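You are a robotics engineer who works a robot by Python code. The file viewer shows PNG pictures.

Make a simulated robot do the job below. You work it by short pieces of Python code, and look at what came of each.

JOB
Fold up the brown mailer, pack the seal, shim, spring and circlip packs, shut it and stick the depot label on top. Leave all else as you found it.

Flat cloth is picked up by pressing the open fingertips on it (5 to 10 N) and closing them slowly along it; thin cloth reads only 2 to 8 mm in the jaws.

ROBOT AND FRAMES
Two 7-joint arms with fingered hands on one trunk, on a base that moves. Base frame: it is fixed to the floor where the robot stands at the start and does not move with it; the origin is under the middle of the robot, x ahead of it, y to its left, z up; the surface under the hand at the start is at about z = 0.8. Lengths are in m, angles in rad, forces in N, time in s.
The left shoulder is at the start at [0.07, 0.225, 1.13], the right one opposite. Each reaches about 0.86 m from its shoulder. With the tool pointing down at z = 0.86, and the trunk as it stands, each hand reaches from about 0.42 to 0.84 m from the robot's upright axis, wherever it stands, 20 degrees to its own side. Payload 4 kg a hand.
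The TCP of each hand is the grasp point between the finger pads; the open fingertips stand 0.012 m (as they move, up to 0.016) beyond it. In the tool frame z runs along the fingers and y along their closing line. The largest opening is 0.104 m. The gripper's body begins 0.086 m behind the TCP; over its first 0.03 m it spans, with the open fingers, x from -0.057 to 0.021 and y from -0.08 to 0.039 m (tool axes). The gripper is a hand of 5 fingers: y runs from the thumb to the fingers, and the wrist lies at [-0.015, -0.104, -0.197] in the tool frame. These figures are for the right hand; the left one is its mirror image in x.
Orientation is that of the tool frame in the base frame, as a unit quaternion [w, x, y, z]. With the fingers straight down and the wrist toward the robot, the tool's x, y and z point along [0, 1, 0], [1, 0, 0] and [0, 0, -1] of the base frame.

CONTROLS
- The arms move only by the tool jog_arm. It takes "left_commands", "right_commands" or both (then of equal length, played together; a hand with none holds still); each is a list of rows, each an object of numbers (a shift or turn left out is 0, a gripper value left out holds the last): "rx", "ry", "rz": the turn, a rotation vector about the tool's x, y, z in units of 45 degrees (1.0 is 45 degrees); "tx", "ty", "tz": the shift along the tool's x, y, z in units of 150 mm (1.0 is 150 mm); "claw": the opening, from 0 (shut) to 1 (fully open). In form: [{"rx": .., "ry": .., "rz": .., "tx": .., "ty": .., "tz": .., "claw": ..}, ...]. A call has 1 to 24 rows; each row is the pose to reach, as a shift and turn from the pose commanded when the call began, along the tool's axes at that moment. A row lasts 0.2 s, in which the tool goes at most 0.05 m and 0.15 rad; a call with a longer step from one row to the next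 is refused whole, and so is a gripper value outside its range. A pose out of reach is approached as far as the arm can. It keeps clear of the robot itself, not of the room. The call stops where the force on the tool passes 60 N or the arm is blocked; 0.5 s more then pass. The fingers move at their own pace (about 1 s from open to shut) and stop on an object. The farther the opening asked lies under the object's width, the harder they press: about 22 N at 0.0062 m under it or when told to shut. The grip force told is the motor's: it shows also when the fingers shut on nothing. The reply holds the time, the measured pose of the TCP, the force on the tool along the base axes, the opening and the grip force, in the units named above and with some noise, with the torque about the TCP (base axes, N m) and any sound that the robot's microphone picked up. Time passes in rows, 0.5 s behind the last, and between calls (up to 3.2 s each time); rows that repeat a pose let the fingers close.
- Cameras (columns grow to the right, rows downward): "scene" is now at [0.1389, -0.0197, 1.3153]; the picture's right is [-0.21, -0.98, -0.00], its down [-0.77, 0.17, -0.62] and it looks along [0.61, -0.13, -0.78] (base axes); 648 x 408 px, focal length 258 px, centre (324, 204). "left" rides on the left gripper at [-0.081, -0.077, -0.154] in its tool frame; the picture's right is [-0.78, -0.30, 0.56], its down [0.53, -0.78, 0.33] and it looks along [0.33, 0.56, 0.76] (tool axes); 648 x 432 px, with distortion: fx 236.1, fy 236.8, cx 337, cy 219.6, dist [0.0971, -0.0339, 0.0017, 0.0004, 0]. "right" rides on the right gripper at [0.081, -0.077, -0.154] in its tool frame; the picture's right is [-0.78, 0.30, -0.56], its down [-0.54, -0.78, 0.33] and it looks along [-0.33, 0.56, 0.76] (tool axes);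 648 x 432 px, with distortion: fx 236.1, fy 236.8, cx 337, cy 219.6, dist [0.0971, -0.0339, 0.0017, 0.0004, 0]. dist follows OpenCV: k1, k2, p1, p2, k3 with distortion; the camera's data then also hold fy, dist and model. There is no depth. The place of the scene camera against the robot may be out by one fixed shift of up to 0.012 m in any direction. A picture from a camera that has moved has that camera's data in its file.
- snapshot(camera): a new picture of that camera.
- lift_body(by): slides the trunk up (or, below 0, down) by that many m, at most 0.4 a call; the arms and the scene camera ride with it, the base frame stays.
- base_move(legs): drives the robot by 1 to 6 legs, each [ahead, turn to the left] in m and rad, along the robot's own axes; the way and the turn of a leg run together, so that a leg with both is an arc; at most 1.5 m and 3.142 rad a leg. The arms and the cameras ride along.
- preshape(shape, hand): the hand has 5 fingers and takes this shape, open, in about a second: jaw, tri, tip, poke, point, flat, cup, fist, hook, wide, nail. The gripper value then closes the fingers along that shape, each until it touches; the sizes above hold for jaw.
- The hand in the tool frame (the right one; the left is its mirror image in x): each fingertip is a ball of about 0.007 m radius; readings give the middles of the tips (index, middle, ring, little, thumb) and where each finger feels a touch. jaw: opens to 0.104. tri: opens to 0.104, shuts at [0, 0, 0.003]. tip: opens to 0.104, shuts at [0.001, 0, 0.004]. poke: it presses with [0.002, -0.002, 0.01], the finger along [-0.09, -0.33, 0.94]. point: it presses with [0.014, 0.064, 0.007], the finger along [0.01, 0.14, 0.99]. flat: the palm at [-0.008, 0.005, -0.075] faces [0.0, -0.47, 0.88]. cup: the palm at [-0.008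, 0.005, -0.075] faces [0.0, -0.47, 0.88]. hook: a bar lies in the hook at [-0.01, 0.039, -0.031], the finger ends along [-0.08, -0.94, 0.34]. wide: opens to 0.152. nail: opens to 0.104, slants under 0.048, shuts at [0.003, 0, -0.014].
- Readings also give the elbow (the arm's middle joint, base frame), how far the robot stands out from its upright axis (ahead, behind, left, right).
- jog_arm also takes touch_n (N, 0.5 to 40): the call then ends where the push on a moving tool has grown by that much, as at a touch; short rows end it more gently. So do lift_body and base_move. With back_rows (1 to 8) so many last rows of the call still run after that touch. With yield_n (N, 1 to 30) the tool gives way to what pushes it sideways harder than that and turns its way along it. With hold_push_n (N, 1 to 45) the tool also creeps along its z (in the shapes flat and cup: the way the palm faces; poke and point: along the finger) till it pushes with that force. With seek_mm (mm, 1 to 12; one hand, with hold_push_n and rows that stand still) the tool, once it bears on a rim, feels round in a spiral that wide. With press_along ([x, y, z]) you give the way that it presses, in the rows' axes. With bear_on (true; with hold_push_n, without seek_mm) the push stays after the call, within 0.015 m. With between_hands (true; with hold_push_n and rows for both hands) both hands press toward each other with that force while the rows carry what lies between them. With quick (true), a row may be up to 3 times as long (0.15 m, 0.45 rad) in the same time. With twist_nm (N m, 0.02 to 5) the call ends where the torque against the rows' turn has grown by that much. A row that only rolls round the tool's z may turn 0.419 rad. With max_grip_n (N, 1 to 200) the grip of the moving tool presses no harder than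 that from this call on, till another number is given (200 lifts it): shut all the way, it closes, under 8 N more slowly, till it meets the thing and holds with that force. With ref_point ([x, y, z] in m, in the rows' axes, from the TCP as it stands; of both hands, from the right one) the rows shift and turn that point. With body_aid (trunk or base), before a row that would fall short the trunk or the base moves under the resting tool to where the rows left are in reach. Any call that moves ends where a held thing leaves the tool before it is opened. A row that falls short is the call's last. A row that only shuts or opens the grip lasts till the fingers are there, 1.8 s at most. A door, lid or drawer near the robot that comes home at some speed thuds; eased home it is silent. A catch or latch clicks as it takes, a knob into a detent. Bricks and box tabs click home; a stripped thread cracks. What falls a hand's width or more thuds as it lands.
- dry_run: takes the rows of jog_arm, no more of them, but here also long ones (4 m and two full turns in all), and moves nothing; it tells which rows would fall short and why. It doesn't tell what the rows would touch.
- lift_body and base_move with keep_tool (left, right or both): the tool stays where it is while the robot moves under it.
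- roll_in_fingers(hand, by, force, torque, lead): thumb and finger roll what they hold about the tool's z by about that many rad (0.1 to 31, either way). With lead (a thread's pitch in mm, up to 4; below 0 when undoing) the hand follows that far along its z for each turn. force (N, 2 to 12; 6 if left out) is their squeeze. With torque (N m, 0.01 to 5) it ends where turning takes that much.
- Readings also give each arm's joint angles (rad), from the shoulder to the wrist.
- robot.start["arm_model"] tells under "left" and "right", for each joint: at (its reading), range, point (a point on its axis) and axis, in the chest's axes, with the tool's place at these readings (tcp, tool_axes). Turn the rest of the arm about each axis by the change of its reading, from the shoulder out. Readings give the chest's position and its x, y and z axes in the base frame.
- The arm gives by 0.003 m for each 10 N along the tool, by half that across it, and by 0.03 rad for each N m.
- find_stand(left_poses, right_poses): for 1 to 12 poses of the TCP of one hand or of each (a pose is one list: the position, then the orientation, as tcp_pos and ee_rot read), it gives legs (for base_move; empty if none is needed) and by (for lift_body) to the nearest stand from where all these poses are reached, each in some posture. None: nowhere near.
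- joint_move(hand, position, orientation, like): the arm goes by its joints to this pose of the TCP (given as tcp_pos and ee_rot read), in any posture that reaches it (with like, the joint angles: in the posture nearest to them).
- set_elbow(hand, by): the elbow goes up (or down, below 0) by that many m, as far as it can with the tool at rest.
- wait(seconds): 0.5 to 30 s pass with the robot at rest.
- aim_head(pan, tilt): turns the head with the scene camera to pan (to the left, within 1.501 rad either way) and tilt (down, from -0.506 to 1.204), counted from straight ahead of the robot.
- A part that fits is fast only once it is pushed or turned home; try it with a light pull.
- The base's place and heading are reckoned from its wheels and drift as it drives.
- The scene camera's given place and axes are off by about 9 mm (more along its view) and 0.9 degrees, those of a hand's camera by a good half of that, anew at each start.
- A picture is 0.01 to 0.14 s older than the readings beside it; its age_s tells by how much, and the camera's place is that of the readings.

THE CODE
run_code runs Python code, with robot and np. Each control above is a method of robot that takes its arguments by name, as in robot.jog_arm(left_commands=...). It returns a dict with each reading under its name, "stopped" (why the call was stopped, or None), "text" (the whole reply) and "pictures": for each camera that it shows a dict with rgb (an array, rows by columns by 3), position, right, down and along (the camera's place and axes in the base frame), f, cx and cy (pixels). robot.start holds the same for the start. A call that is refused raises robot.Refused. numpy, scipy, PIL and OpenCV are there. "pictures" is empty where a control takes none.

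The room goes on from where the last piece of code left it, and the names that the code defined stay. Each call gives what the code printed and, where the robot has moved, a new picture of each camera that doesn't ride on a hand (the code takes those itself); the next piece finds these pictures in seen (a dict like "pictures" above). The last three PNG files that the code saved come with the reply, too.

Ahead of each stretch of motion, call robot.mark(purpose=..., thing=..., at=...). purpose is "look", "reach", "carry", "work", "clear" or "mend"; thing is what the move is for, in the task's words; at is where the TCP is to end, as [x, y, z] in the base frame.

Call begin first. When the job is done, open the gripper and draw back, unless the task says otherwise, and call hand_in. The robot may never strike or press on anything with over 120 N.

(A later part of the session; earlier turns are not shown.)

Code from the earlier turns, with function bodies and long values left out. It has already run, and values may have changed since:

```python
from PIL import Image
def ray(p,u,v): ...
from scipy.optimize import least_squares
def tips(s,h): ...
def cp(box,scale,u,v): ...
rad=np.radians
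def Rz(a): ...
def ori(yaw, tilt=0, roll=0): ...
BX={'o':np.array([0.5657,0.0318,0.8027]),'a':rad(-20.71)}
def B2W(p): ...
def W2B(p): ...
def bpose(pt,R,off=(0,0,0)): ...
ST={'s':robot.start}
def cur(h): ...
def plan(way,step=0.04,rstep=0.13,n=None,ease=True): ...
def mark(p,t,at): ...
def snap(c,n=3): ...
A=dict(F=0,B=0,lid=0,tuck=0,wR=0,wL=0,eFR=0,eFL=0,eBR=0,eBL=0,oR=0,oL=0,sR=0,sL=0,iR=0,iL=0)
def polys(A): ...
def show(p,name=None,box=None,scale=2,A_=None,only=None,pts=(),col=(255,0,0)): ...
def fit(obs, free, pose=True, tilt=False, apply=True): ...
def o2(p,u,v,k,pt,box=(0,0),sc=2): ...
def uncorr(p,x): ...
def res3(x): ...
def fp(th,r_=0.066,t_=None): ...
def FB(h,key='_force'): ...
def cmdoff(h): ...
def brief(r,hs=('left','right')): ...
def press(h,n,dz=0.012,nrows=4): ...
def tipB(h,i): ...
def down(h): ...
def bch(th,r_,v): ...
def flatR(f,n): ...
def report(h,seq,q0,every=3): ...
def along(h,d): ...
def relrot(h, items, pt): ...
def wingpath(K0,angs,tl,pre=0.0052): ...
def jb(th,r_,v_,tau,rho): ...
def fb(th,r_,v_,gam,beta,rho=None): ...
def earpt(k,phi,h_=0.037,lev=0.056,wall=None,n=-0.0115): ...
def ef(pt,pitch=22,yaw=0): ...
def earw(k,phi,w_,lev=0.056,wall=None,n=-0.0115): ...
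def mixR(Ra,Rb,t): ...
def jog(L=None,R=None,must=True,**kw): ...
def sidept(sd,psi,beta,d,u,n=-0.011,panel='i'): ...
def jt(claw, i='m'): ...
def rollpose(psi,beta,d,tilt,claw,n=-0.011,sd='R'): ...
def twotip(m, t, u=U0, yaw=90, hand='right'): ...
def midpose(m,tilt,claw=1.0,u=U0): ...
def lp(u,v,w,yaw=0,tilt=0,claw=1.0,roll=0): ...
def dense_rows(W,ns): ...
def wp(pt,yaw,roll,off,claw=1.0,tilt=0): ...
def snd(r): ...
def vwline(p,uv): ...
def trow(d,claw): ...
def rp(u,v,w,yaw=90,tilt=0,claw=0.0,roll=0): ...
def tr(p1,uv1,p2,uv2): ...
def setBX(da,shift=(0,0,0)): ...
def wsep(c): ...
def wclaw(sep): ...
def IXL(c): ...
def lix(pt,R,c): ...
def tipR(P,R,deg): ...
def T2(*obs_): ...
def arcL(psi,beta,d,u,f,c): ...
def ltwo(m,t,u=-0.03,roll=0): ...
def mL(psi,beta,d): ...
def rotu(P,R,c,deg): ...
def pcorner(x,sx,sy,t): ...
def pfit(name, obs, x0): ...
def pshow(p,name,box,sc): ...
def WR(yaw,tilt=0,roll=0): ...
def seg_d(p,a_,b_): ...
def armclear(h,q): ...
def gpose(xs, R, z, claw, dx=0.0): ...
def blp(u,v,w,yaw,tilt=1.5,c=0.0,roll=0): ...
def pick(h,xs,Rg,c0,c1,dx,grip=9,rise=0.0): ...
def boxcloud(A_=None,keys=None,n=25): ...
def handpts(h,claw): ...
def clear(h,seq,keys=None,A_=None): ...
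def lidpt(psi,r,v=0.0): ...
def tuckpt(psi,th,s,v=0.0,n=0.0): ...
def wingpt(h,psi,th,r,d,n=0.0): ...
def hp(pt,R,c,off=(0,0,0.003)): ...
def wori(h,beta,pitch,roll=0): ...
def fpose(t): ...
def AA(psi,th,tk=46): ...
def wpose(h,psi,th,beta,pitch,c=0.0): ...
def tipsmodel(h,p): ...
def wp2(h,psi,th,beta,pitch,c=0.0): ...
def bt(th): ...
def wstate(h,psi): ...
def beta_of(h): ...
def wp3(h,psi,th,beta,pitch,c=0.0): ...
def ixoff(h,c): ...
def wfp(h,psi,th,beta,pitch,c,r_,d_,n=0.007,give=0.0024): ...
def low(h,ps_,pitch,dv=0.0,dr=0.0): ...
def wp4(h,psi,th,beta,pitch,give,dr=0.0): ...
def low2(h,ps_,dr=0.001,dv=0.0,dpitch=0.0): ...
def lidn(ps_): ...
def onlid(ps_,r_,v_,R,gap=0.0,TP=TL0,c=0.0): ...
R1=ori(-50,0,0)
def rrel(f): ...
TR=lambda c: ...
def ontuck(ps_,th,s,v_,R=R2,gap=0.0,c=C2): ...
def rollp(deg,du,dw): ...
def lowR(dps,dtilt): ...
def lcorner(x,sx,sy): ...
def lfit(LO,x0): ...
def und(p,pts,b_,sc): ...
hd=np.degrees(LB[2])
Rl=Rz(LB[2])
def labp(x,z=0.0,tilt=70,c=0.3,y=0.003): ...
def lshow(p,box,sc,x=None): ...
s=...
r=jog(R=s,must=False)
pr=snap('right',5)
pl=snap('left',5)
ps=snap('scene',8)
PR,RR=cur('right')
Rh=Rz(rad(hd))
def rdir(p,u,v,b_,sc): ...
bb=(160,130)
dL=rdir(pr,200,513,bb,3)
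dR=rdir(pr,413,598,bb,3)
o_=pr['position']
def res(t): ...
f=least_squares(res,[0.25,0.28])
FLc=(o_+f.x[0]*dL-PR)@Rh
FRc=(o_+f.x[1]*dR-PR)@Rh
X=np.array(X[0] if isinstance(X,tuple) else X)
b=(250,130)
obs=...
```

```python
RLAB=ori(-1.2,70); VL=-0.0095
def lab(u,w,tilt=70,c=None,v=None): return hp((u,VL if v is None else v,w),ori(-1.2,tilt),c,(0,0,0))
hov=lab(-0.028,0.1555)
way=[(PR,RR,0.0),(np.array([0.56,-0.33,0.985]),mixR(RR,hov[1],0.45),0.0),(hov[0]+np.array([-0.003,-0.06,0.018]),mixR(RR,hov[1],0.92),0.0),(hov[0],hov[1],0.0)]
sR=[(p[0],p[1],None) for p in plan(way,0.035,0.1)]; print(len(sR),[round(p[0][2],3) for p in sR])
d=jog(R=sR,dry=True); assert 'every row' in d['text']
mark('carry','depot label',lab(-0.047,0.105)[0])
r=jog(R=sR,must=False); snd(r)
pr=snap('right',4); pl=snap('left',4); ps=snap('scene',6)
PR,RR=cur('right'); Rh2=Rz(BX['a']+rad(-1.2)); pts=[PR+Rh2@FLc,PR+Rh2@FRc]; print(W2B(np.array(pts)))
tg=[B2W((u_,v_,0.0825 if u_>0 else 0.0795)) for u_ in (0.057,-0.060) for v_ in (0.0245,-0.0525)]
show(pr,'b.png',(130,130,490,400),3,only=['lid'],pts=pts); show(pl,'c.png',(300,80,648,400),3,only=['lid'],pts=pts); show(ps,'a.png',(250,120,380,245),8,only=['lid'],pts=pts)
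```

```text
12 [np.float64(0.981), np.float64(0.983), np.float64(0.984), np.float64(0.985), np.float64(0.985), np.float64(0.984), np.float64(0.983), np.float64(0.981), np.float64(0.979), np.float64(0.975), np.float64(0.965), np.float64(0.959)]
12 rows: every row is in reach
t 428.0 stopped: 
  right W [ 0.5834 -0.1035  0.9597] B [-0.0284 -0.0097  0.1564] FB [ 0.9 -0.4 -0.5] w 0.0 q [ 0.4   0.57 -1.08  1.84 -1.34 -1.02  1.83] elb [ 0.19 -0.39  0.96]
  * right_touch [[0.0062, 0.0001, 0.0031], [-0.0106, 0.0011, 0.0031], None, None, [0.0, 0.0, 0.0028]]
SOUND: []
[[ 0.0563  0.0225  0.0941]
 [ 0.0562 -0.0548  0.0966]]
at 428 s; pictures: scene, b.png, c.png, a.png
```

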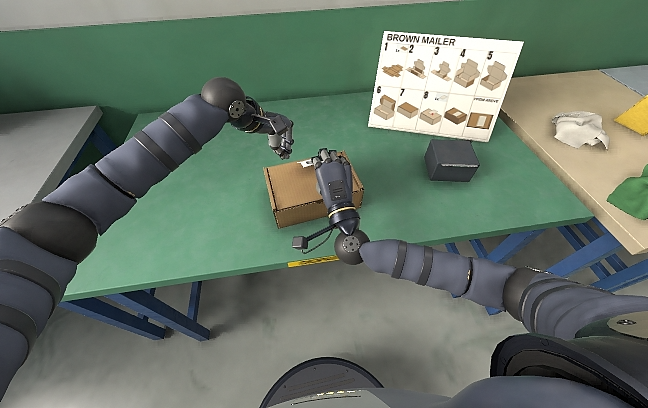

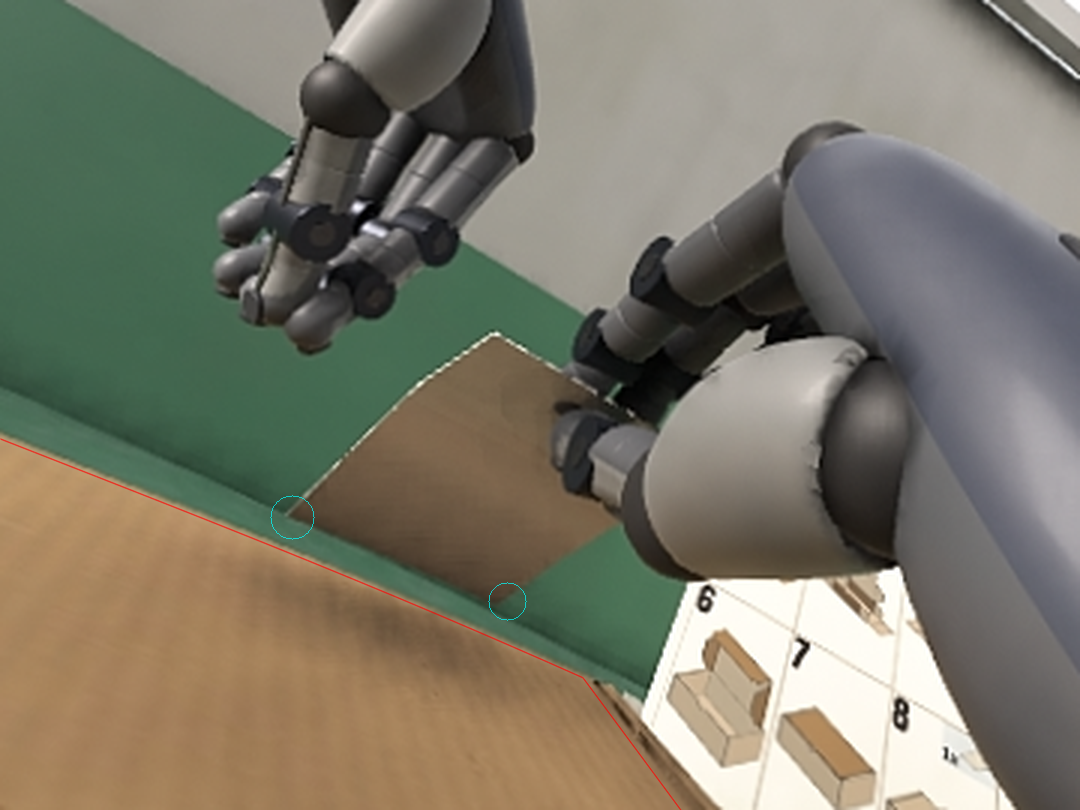

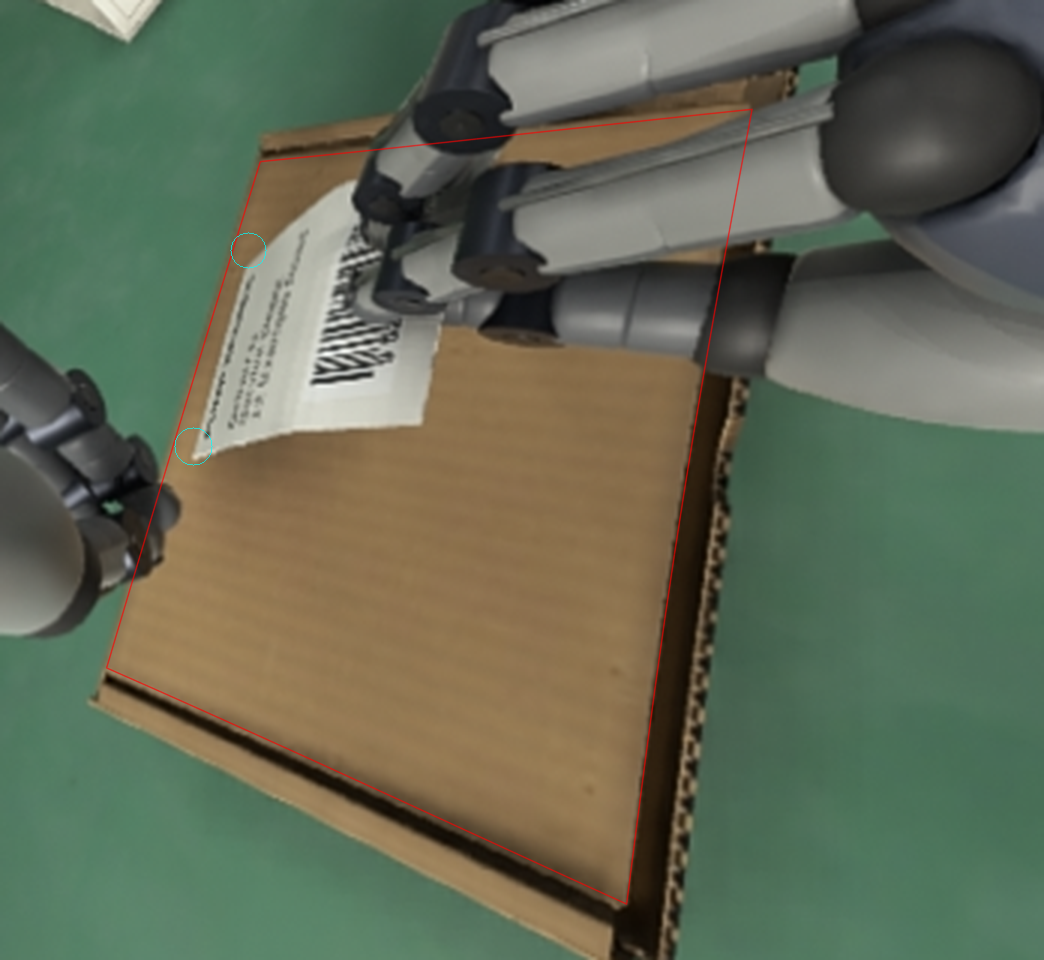

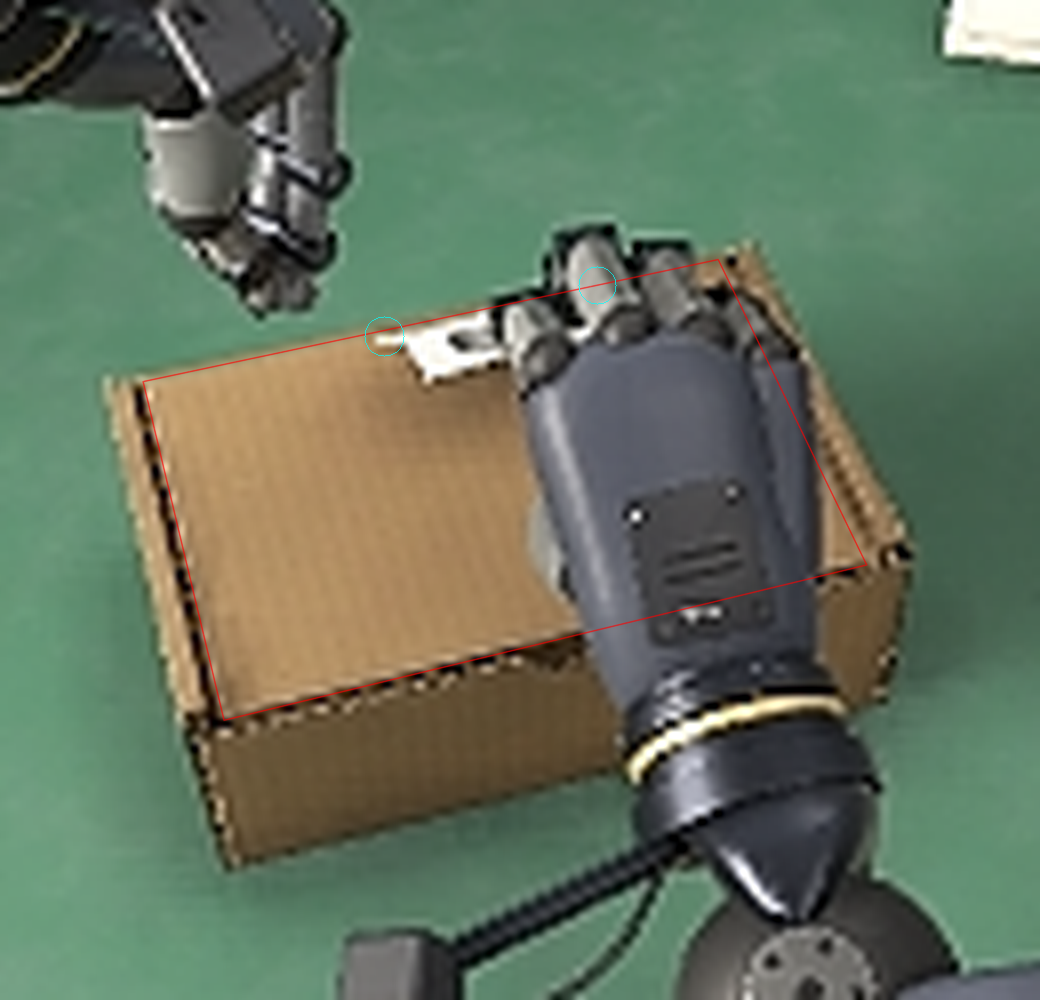

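```python
VL=-0.010
s=[lab(u_,w_,t_) for u_,w_,t_ in ((-0.028,0.149,70),(-0.0285,0.143,70),(-0.034,0.133,68),(-0.0385,0.123,65.5),(-0.0415,0.115,63),(-0.043,0.110,61))]
r=jog(R=s,touch_n=3,must=False); snd(r)
pr=snap('right',4); pl=snap('left',4); ps=snap('scene',6)
show(pr,'b.png',(130,130,490,400),3,only=['lid']); show(pl,'c.png',(300,80,648,400),3,only=['lid'],pts=tg); show(ps,'a.png',(250,120,380,245),8,only=['lid'],pts=tg)
```

```text
t 430.3 stopped: 
  right W [ 0.5686 -0.1039  0.9149] B [-0.0432 -0.0091  0.1116] FB [ 0.1 -0.8  0. ] w 0.0 q [ 0.36  0.59 -1.1   1.86 -1.19 -1.01  1.74] elb [ 0.18 -0.39  0.95]
  * right_touch [[0.006, -0.0003, 0.0035], [-0.0104, 0.0005, 0.0031], None, None, [-0.0005, -0.0004, 0.0039]]
SOUND: []
at 430 s; pictures: scene, b.png, c.png, a.png
```

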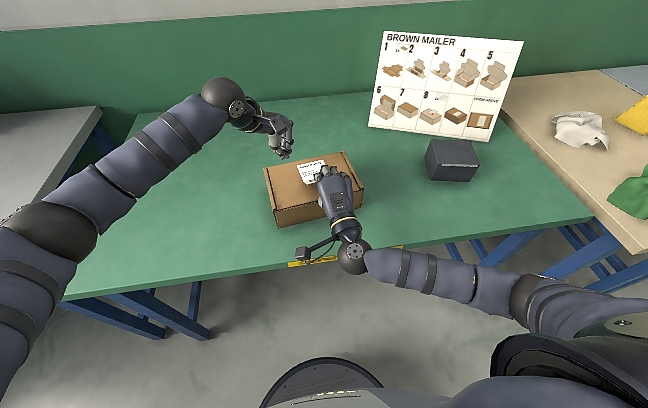

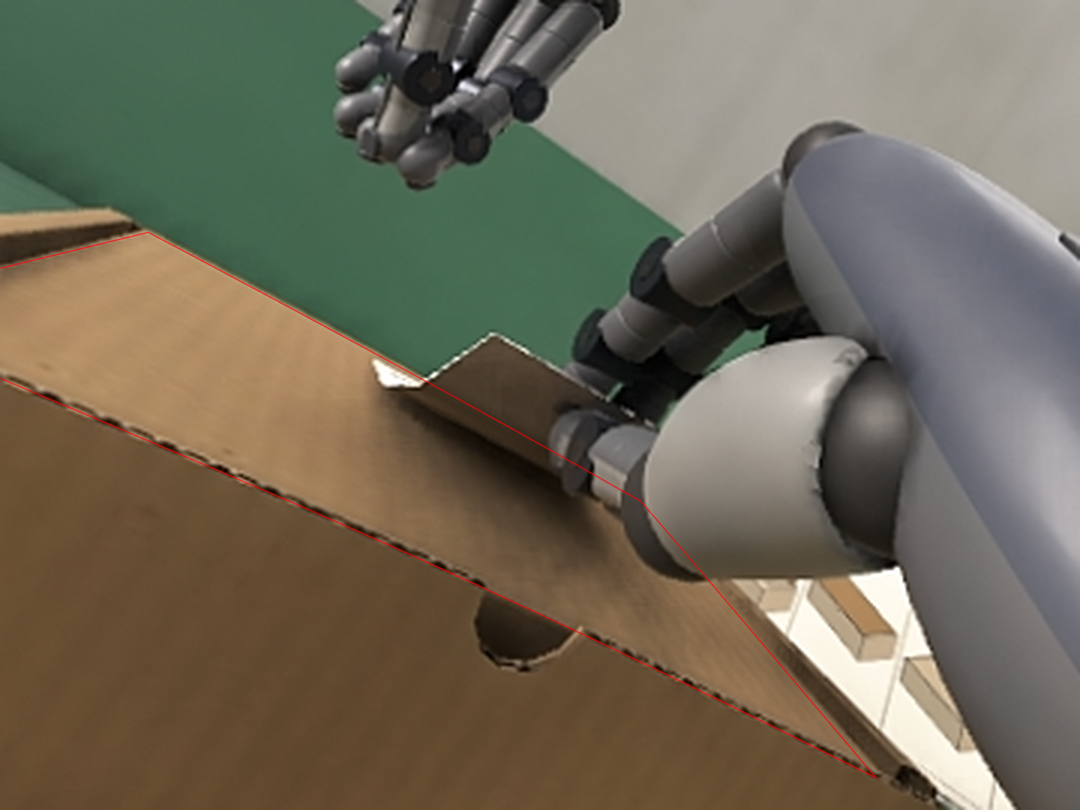

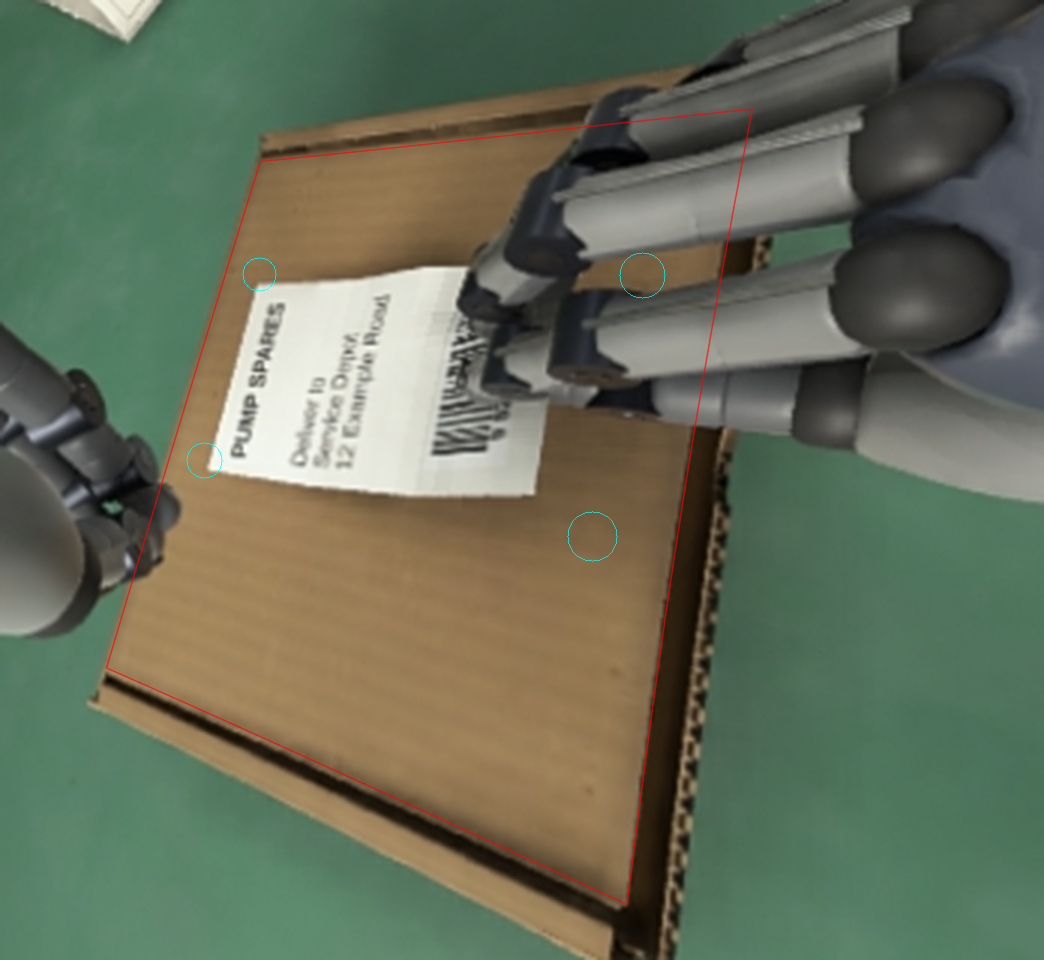

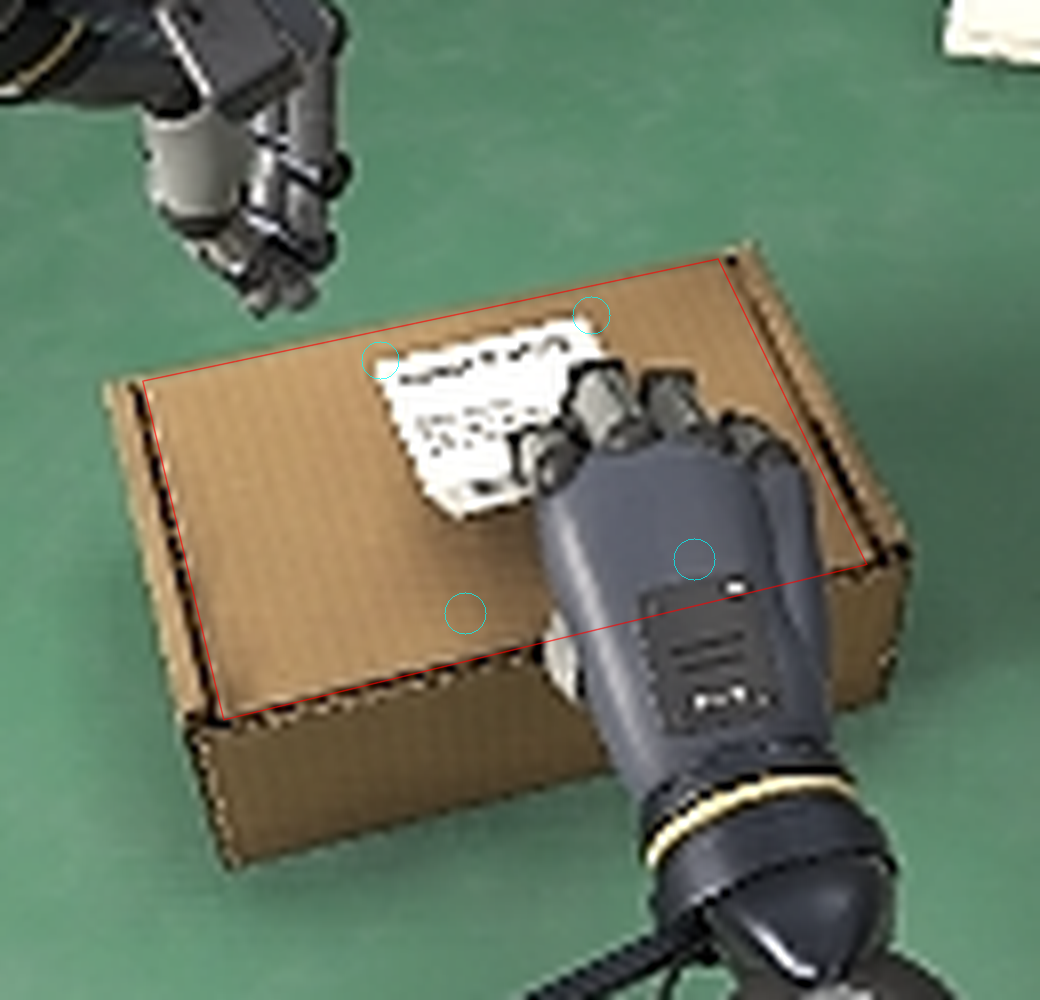

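```python
IXo=np.array([-0.006,0.007,0.004])
def lidw(u): return 0.0825+(u-0.0734)*0.025
def lidx(u,v,gap=0.0): P,R=bpose((u,v,lidw(u)+0.007+gap),R1,IXo); return (P,R,None)
PL,RL=cur('left'); e=lidx(0.046,-0.018,0.004)
s=[(p[0],p[1],None) for p in plan([(PL,RL,0.0),(lidx(0.046,0.0,0.035)[0],e[1],0.0),(e[0],e[1],0.0)],0.025,0.1)]
d=jog(L=s,dry=True); assert 'every row' in d['text']
mark('work','depot label',lidx(0.046,-0.018)[0])
r=jog(L=s,must=False)
P,R=cur('left')
r=jog(L=[(P+[0,0,-k],R) for k in (0.003,0.005,0.006,0.006,0.006)],hold_push_n=6,bear_on=True,press_along=(R.T@np.array([0,0,-1.])).tolist(),must=False); snd(r)
print(W2B(tips(ST['s'],'left')).round(4))
pr=snap('right',4); pl=snap('left',4); ps=snap('scene',6)
show(pr,'b.png',(130,130,490,400),3,only=['lid']); show(pl,'c.png',(300,80,648,400),3,only=['lid'],pts=tg)
```

```text
5 rows: every row is in reach
t 431.7 stopped: 
  left W [ 0.6583 -0.0968  0.8988] B [ 0.0467 -0.0081  0.0955] FB [ 0.1  0.1 -0.5] w 0.0 q [ 1.15  0.03 -1.18  0.99  0.96 -0.98  0.08] elb [0.39 0.22 1.09]
  * right_touch [[0.0059, 0.0002, 0.0033], [-0.0114, 0.0015, 0.0026], None, None, [-0.0008, 0.0001, 0.0029]]
t 432.9 stopped: 
  left W [ 0.6595 -0.0976  0.897 ] B [ 0.0479 -0.0089  0.0937] FB [-0.7  0.5  6.6] w 0.0 q [ 1.14  0.03 -1.18  0.98  0.96 -0.97  0.08] elb [0.38 0.22 1.09]
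  * left_mean force [0.57, 0.22, 8.43]
  * left_still pressing with 6
  * right_mean force [1.5, -0.37, -0.41]
  * right_touch [[0.0059, -0.0008, 0.0036], [-0.0111, 0.0008, 0.0024], None, None, [-0.0002, -0.0001, 0.0033]]
SOUND: []
[[ 0.0449 -0.0167  0.0892]
 [ 0.0582 -0.0032  0.0905]
 [ 0.0713  0.0049  0.093 ]
 [ 0.0844  0.0138  0.1057]
 [ 0.0478 -0.0073  0.0923]]
at 433 s; pictures: scene, b.png, c.png
```

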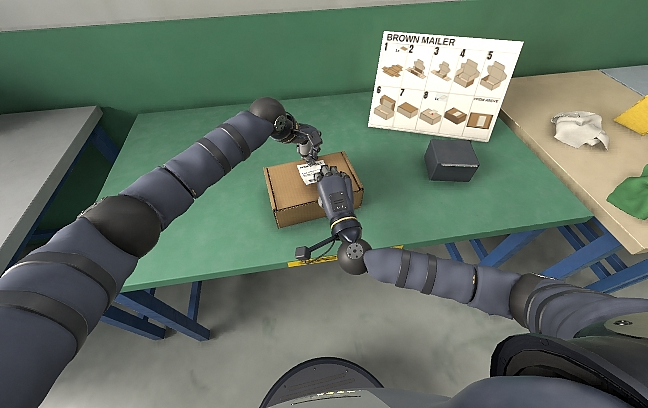

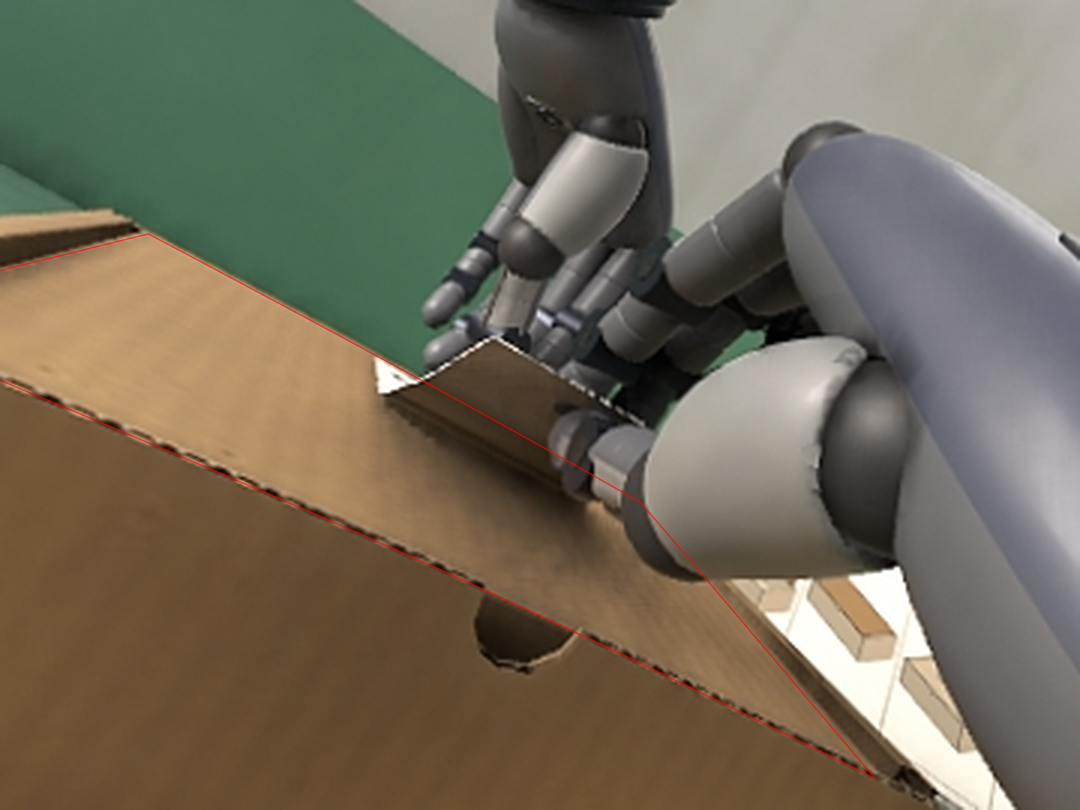

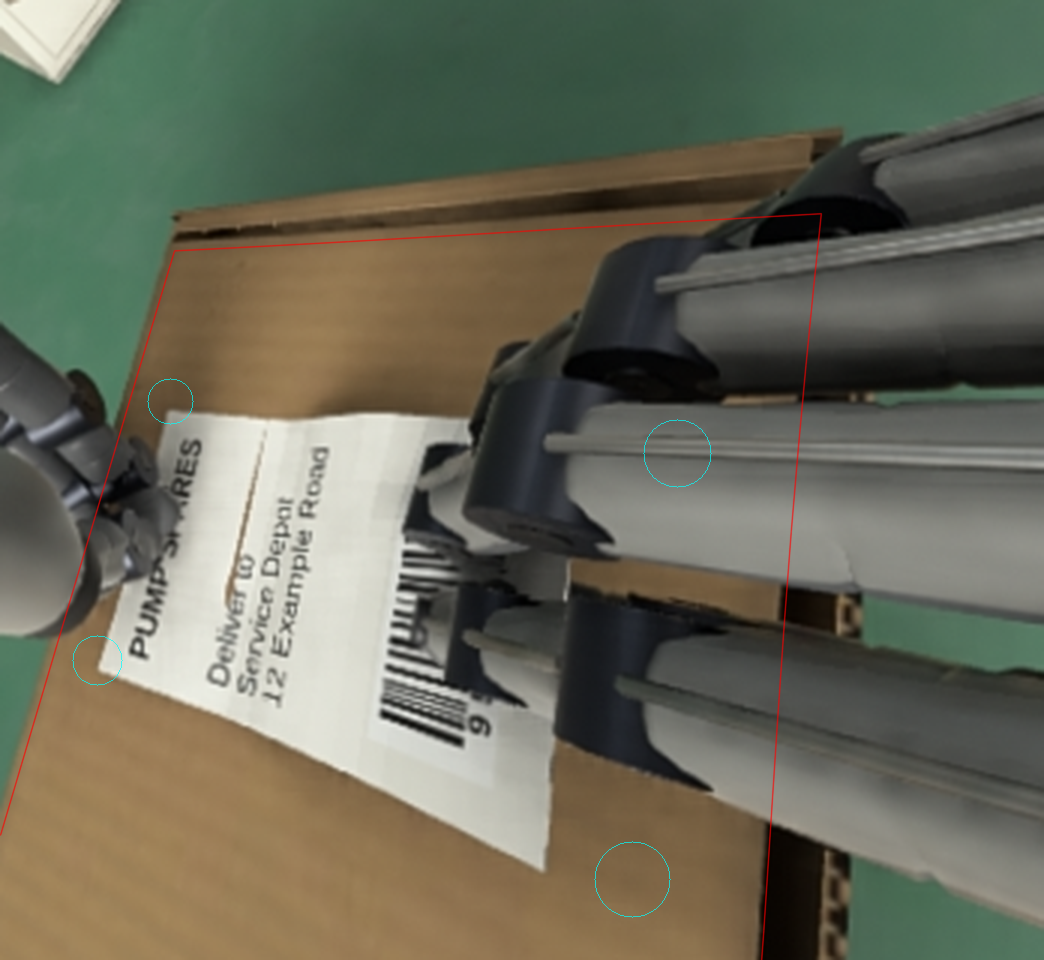

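```python
PR,RR=cur('right'); yR=RR[:,1]; Rb=Rz(BX['a'])
mark('clear','depot label',lab(-0.105,0.052,61)[0])
s=[(PR+yR*0.002,RR,0.22),(PR+yR*0.006,RR,0.22),(PR+yR*0.009,RR,0.22),(PR+yR*0.009,RR,0.22)]
r=jog(R=s,max_grip_n=20,must=False); print(ST['s']['right_grip_width'])
PR,RR=cur('right')
s=[(PR+Rb@np.array([du,0,dw]),RR,None) for du,dw in ((-0.008,0.0),(-0.022,0.0),(-0.04,0.0))]
r=jog(R=s,must=False); snd(r)
pr=snap('right',4); pl=snap('left',4)
show(pr,'b.png',(130,130,490,400),3,only=['lid']); show(pl,'c.png',(300,80,648,400),3,only=['lid'],pts=tg)
```

```text
t 434.9 stopped: 
  right W [ 0.5724 -0.1059  0.9217] B [-0.0396 -0.0114  0.1184] FB [-0.5  1.4 -1.2] w 0.0233 q [ 0.37  0.59 -1.09  1.87 -1.17 -1.    1.72] elb [ 0.18 -0.39  0.96]
  * left_still pressing with 6
  * right_touch [None, None, None, None, [-0.0001, -0.0118, 0.0049]]
0.0233
t 436.2 stopped: 
  right W [ 0.5316 -0.1082  0.9203] B [-0.0804 -0.0109  0.117 ] FB [ 0.3 -0.1  0.3] w 0.0231 q [ 0.29  0.64 -1.1   1.97 -1.22 -1.05  1.7 ] elb [ 0.16 -0.4   0.96]
  * left_still pressing with 6
SOUND: []
at 436 s; pictures: scene, b.png, c.png
```

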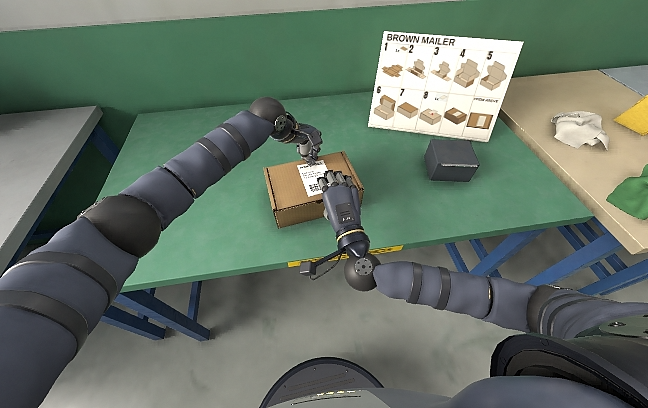

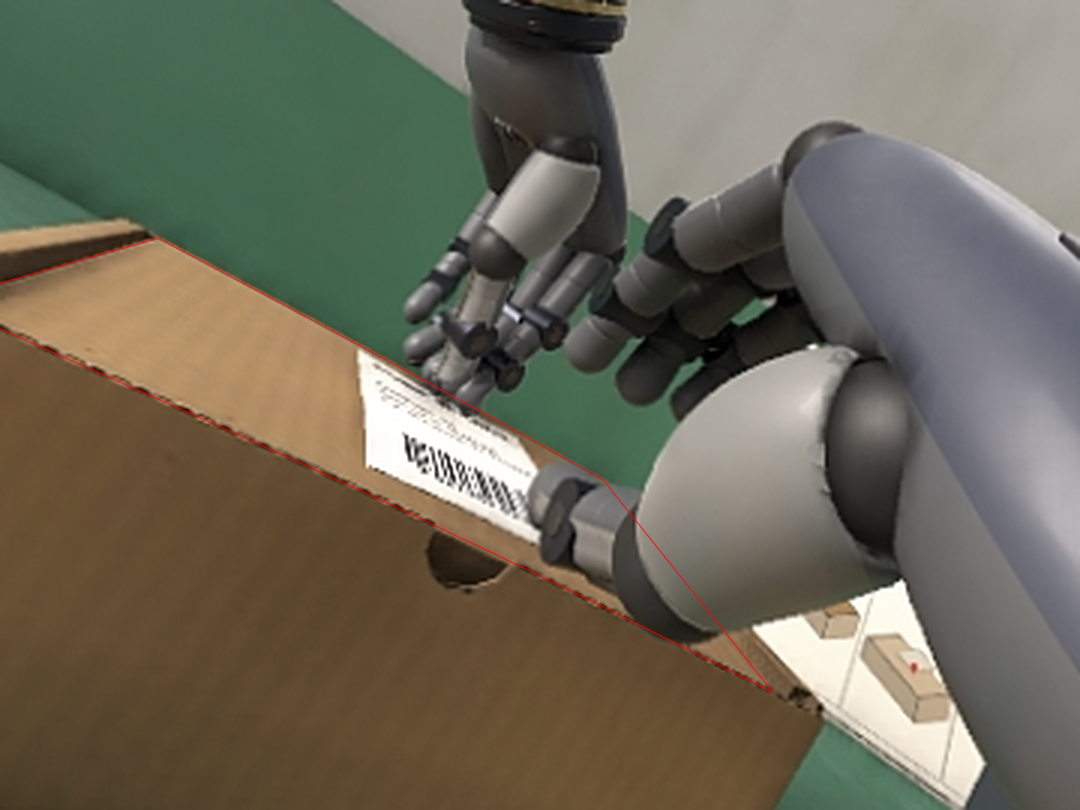

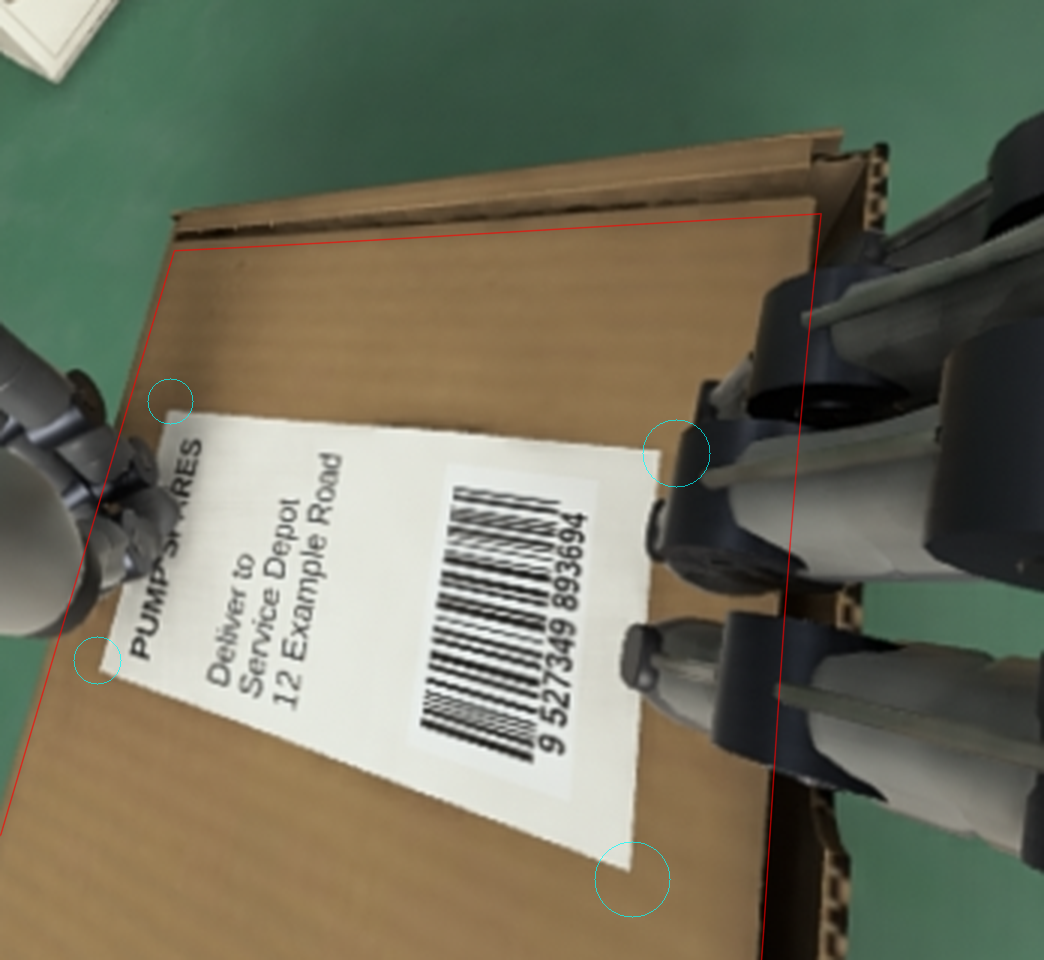

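```python
s=[lab(u_,w_,61) for u_,w_ in ((-0.10,0.113),(-0.112,0.09),(-0.111,0.062),(-0.106,0.053),(-0.104,0.052))]
d=jog(R=s,dry=True); assert 'every row' in d['text']
mark('reach','mailer front wall',s[-1][0])
r=jog(R=s,must=False)
P,R=cur('left'); Pc=P+cmdoff('left'); Rb=Rz(BX['a'])
s=[(Pc+Rb@np.array([-du,0,-du*0.025]),R) for du in np.r_[0.004,np.linspace(0.012,0.092,9),0.097,0.097]]
mark('work','depot label',s[-1][0])
r=jog(L=s,hold_push_n=7,press_along=(R.T@np.array([0,0,-1.])).tolist(),must=False); snd(r)
print(W2B(tips(ST['s'],'left')).round(4),FB('right'))
pl=snap('left',4); ps=snap('scene',6)
show(pl,'c.png',(200,80,648,400),2.4,only=['lid'],pts=tg); show(ps,'a.png',(250,120,380,245),8,only=['lid'])
```

```text
5 rows: every row is in reach
t 437.5 stopped: 
  right W [ 0.5077 -0.1106  0.8557] B [-0.1044 -0.0117  0.0524] FB [-1.4 -0.8 -0.2] w 0.0229 q [ 0.22  0.61 -1.16  1.81 -1.41 -1.1   1.9 ] elb [ 0.14 -0.4   0.95]
  * left_still pressing with 6
  * right_touch [[0.0104, 0.019, 0.0119], None, None, None, None]
t 440.1 stopped: 
  left W [ 0.5631 -0.1049  0.8946] B [-0.0488 -0.0098  0.0913] FB [2.1 0.5 6.8] w 0.0 q [ 1.02  0.16 -1.22  1.46  0.75 -1.12  0.4 ] elb [0.36 0.26 1.06]
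  * right_touch [[0.0096, 0.0189, 0.0114], None, None, None, None]
SOUND: []
[[-0.0517 -0.0175  0.0868]
 [-0.0385 -0.004   0.0881]
 [-0.0254  0.0042  0.0907]
 [-0.0124  0.0131  0.1034]
 [-0.0488 -0.0081  0.0899]] [-2.5807  0.3741 -1.    ]
at 440 s; pictures: scene, c.png, a.png
```

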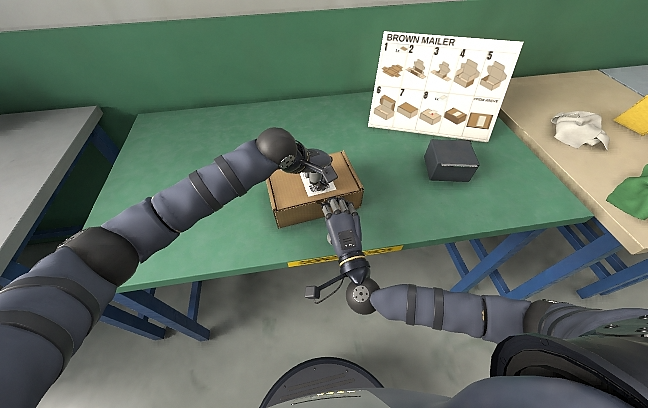

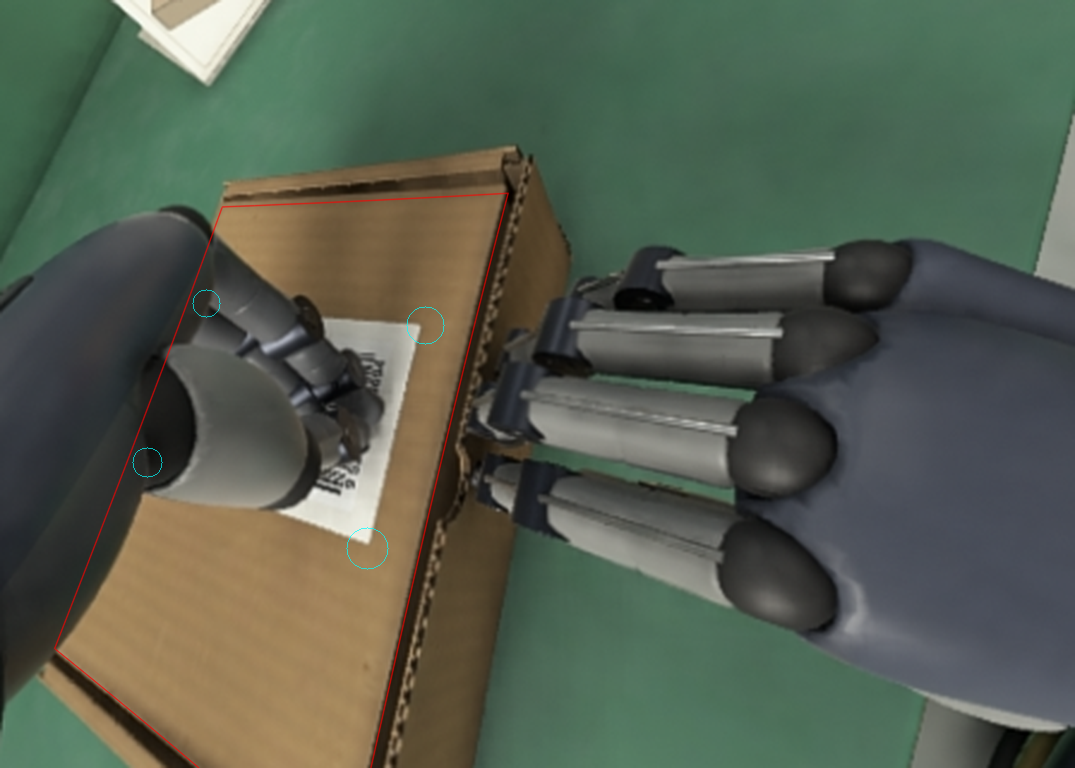

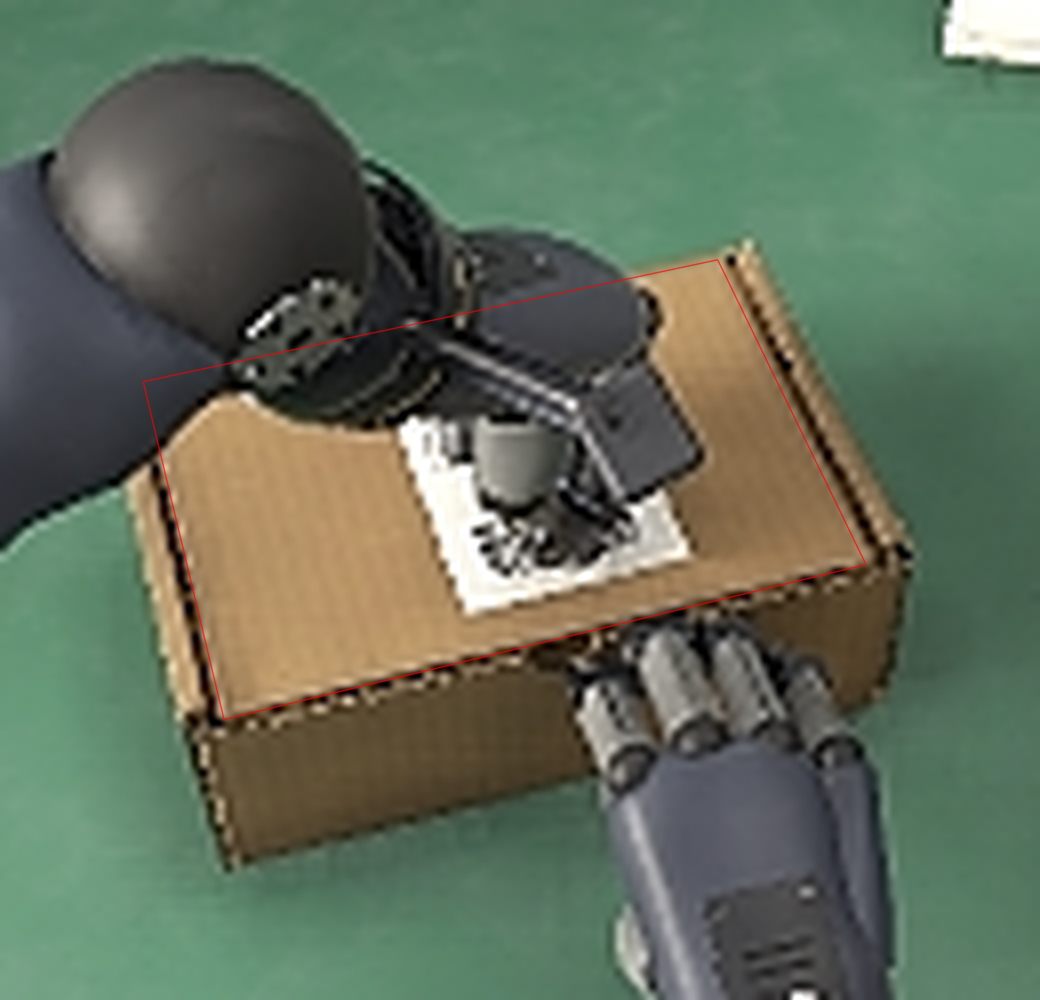

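```python
print(cur('left')); print(cur('right')); print(BX)
print(W2B(cur('left')[0]), W2B(cur('right')[0]))
```

```text
(array([ 0.5631, -0.1049,  0.8946]), array([[ 0.72  ,  0.6939,  0.0093],
       [ 0.694 , -0.72  , -0.007 ],
       [ 0.0018,  0.0115, -0.9999]]))
(array([ 0.5074, -0.1107,  0.8556]), array([[-0.0437,  0.4821,  0.8751],
       [ 0.999 ,  0.0221,  0.0377],
       [-0.0012,  0.8759, -0.4826]]))
{'o': array([ 0.6111, -0.0919,  0.8033]), 'a': np.float64(0.0671703286059511)}
[-0.0488 -0.0098  0.0913] [-0.1048 -0.0118  0.0523]
at 440 s; pictures: none, as the robot has not moved
```

```python
PL,RL=cur('left'); PR,RR=cur('right')
bl=W2B(PL); br=W2B(PR)
wayL=[(PL,RL,0.0),(B2W(bl+[0,0,0.03]),RL,0.0),(B2W(bl+[-0.005,0.04,0.075]),RL,0.25),(B2W(np.array([-0.07,0.20,0.19])),RL,0.7)]
wayR=[(PR,RR,0.22),(B2W(br+[-0.03,0,0.005]),RR,0.22),(B2W(br+[-0.045,-0.05,0.04]),RR,0.4),(B2W(np.array([-0.14,-0.2,0.14])),RR,0.8)]
sL=plan(wayL,step=0.04); sR=plan(wayR,step=0.04)
n=max(len(sL),len(sR))
sL=plan(wayL,step=0.04,n=n); sR=plan(wayR,step=0.04,n=n)
print(n)
for a,b in zip(sL,sR): print(np.round(W2B(a[0]),3),round(a[2],2),np.round(W2B(b[0]),3),round(b[2],2))
report('left',sL,ST['s']['left_joint angles'],2); report('right',sR,ST['s']['right_joint angles'],2)
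r=jog(L=sL,R=sR,dry=True); print(r['text'] if isinstance(r,dict) else r)
p=snap('scene',3); show(p,'sc.png',None,2,only=[])
```

```text
8
[-0.049 -0.01   0.111] 0.0 [-0.122 -0.011  0.054] 0.22
[-0.05   0.002  0.145] 0.11 [-0.143 -0.026  0.07 ] 0.3
[-0.054  0.032  0.167] 0.26 [-0.149 -0.055  0.089] 0.38
[-0.058  0.068  0.177] 0.37 [-0.151 -0.086  0.104] 0.48
[-0.062  0.106  0.184] 0.48 [-0.151 -0.118  0.117] 0.57
[-0.065  0.144  0.188] 0.57 [-0.149 -0.15   0.129] 0.67
[-0.068  0.182  0.19 ] 0.66 [-0.144 -0.184  0.137] 0.76
[-0.07  0.2   0.19] 0.7 [-0.14 -0.2   0.14] 0.8
0 [ 1.06  0.17 -1.22  1.49  0.78 -1.14  0.42] err 0.000 m 0.57 [0.37 0.26 1.06] 0.5
2 [ 1.15  0.3  -1.19  1.66  0.9  -1.24  0.45] err 0.000 m 0.70 [0.38 0.3  1.09] 0.46
4 [ 1.16  0.52 -1.17  1.83  1.   -1.23  0.42] err 0.000 m 0.68 [0.36 0.37 1.11] 0.42
6 [ 1.14  0.75 -1.13  1.95  1.12 -1.18  0.33] err 0.000 m 0.56 [0.32 0.44 1.12] 0.39
7 [ 1.14  0.8  -1.13  1.97  1.15 -1.16  0.31] err 0.000 m 0.54 [0.31 0.45 1.13] 0.39
0 [ 0.17  0.62 -1.17  1.86 -1.44 -1.12  1.89] err 0.000 m 0.66 [ 0.13 -0.4   0.95] 0.42
2 [ 0.1   0.8  -1.11  2.05 -1.41 -1.13  1.88] err 0.000 m 0.46 [ 0.11 -0.45  0.98] 0.37
4 [ 0.07  1.02 -1.03  2.15 -1.35 -1.1   1.99] err 0.000 m 0.37 [ 0.09 -0.49  1.03] 0.34
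6 [ 0.06  1.22 -0.96  2.14 -1.32 -1.06  2.18] err 0.000 m 0.37 [ 0.09 -0.53  1.09] 0.34
7 [ 0.06  1.26 -0.94  2.13 -1.32 -1.05  2.24] err 0.000 m 0.39 [ 0.09 -0.53  1.1 ] 0.35
8 rows: every row is in reach
every row is in reach
left fingertips at the last pose, as now bent (base frame): [[0.527, 0.095, 0.991], [0.539, 0.108, 0.992], [0.552, 0.118, 0.995], [0.564, 0.127, 1.007], [0.529, 0.104, 0.993]]
right fingertips at the last pose, as now bent (base frame): [[0.499, -0.292, 0.958], [0.5, -0.309, 0.958], [0.498, -0.326, 0.961], [0.489, -0.341, 0.968], [0.481, -0.299, 0.926]]
at 440 s; pictures: scene, sc.png
```

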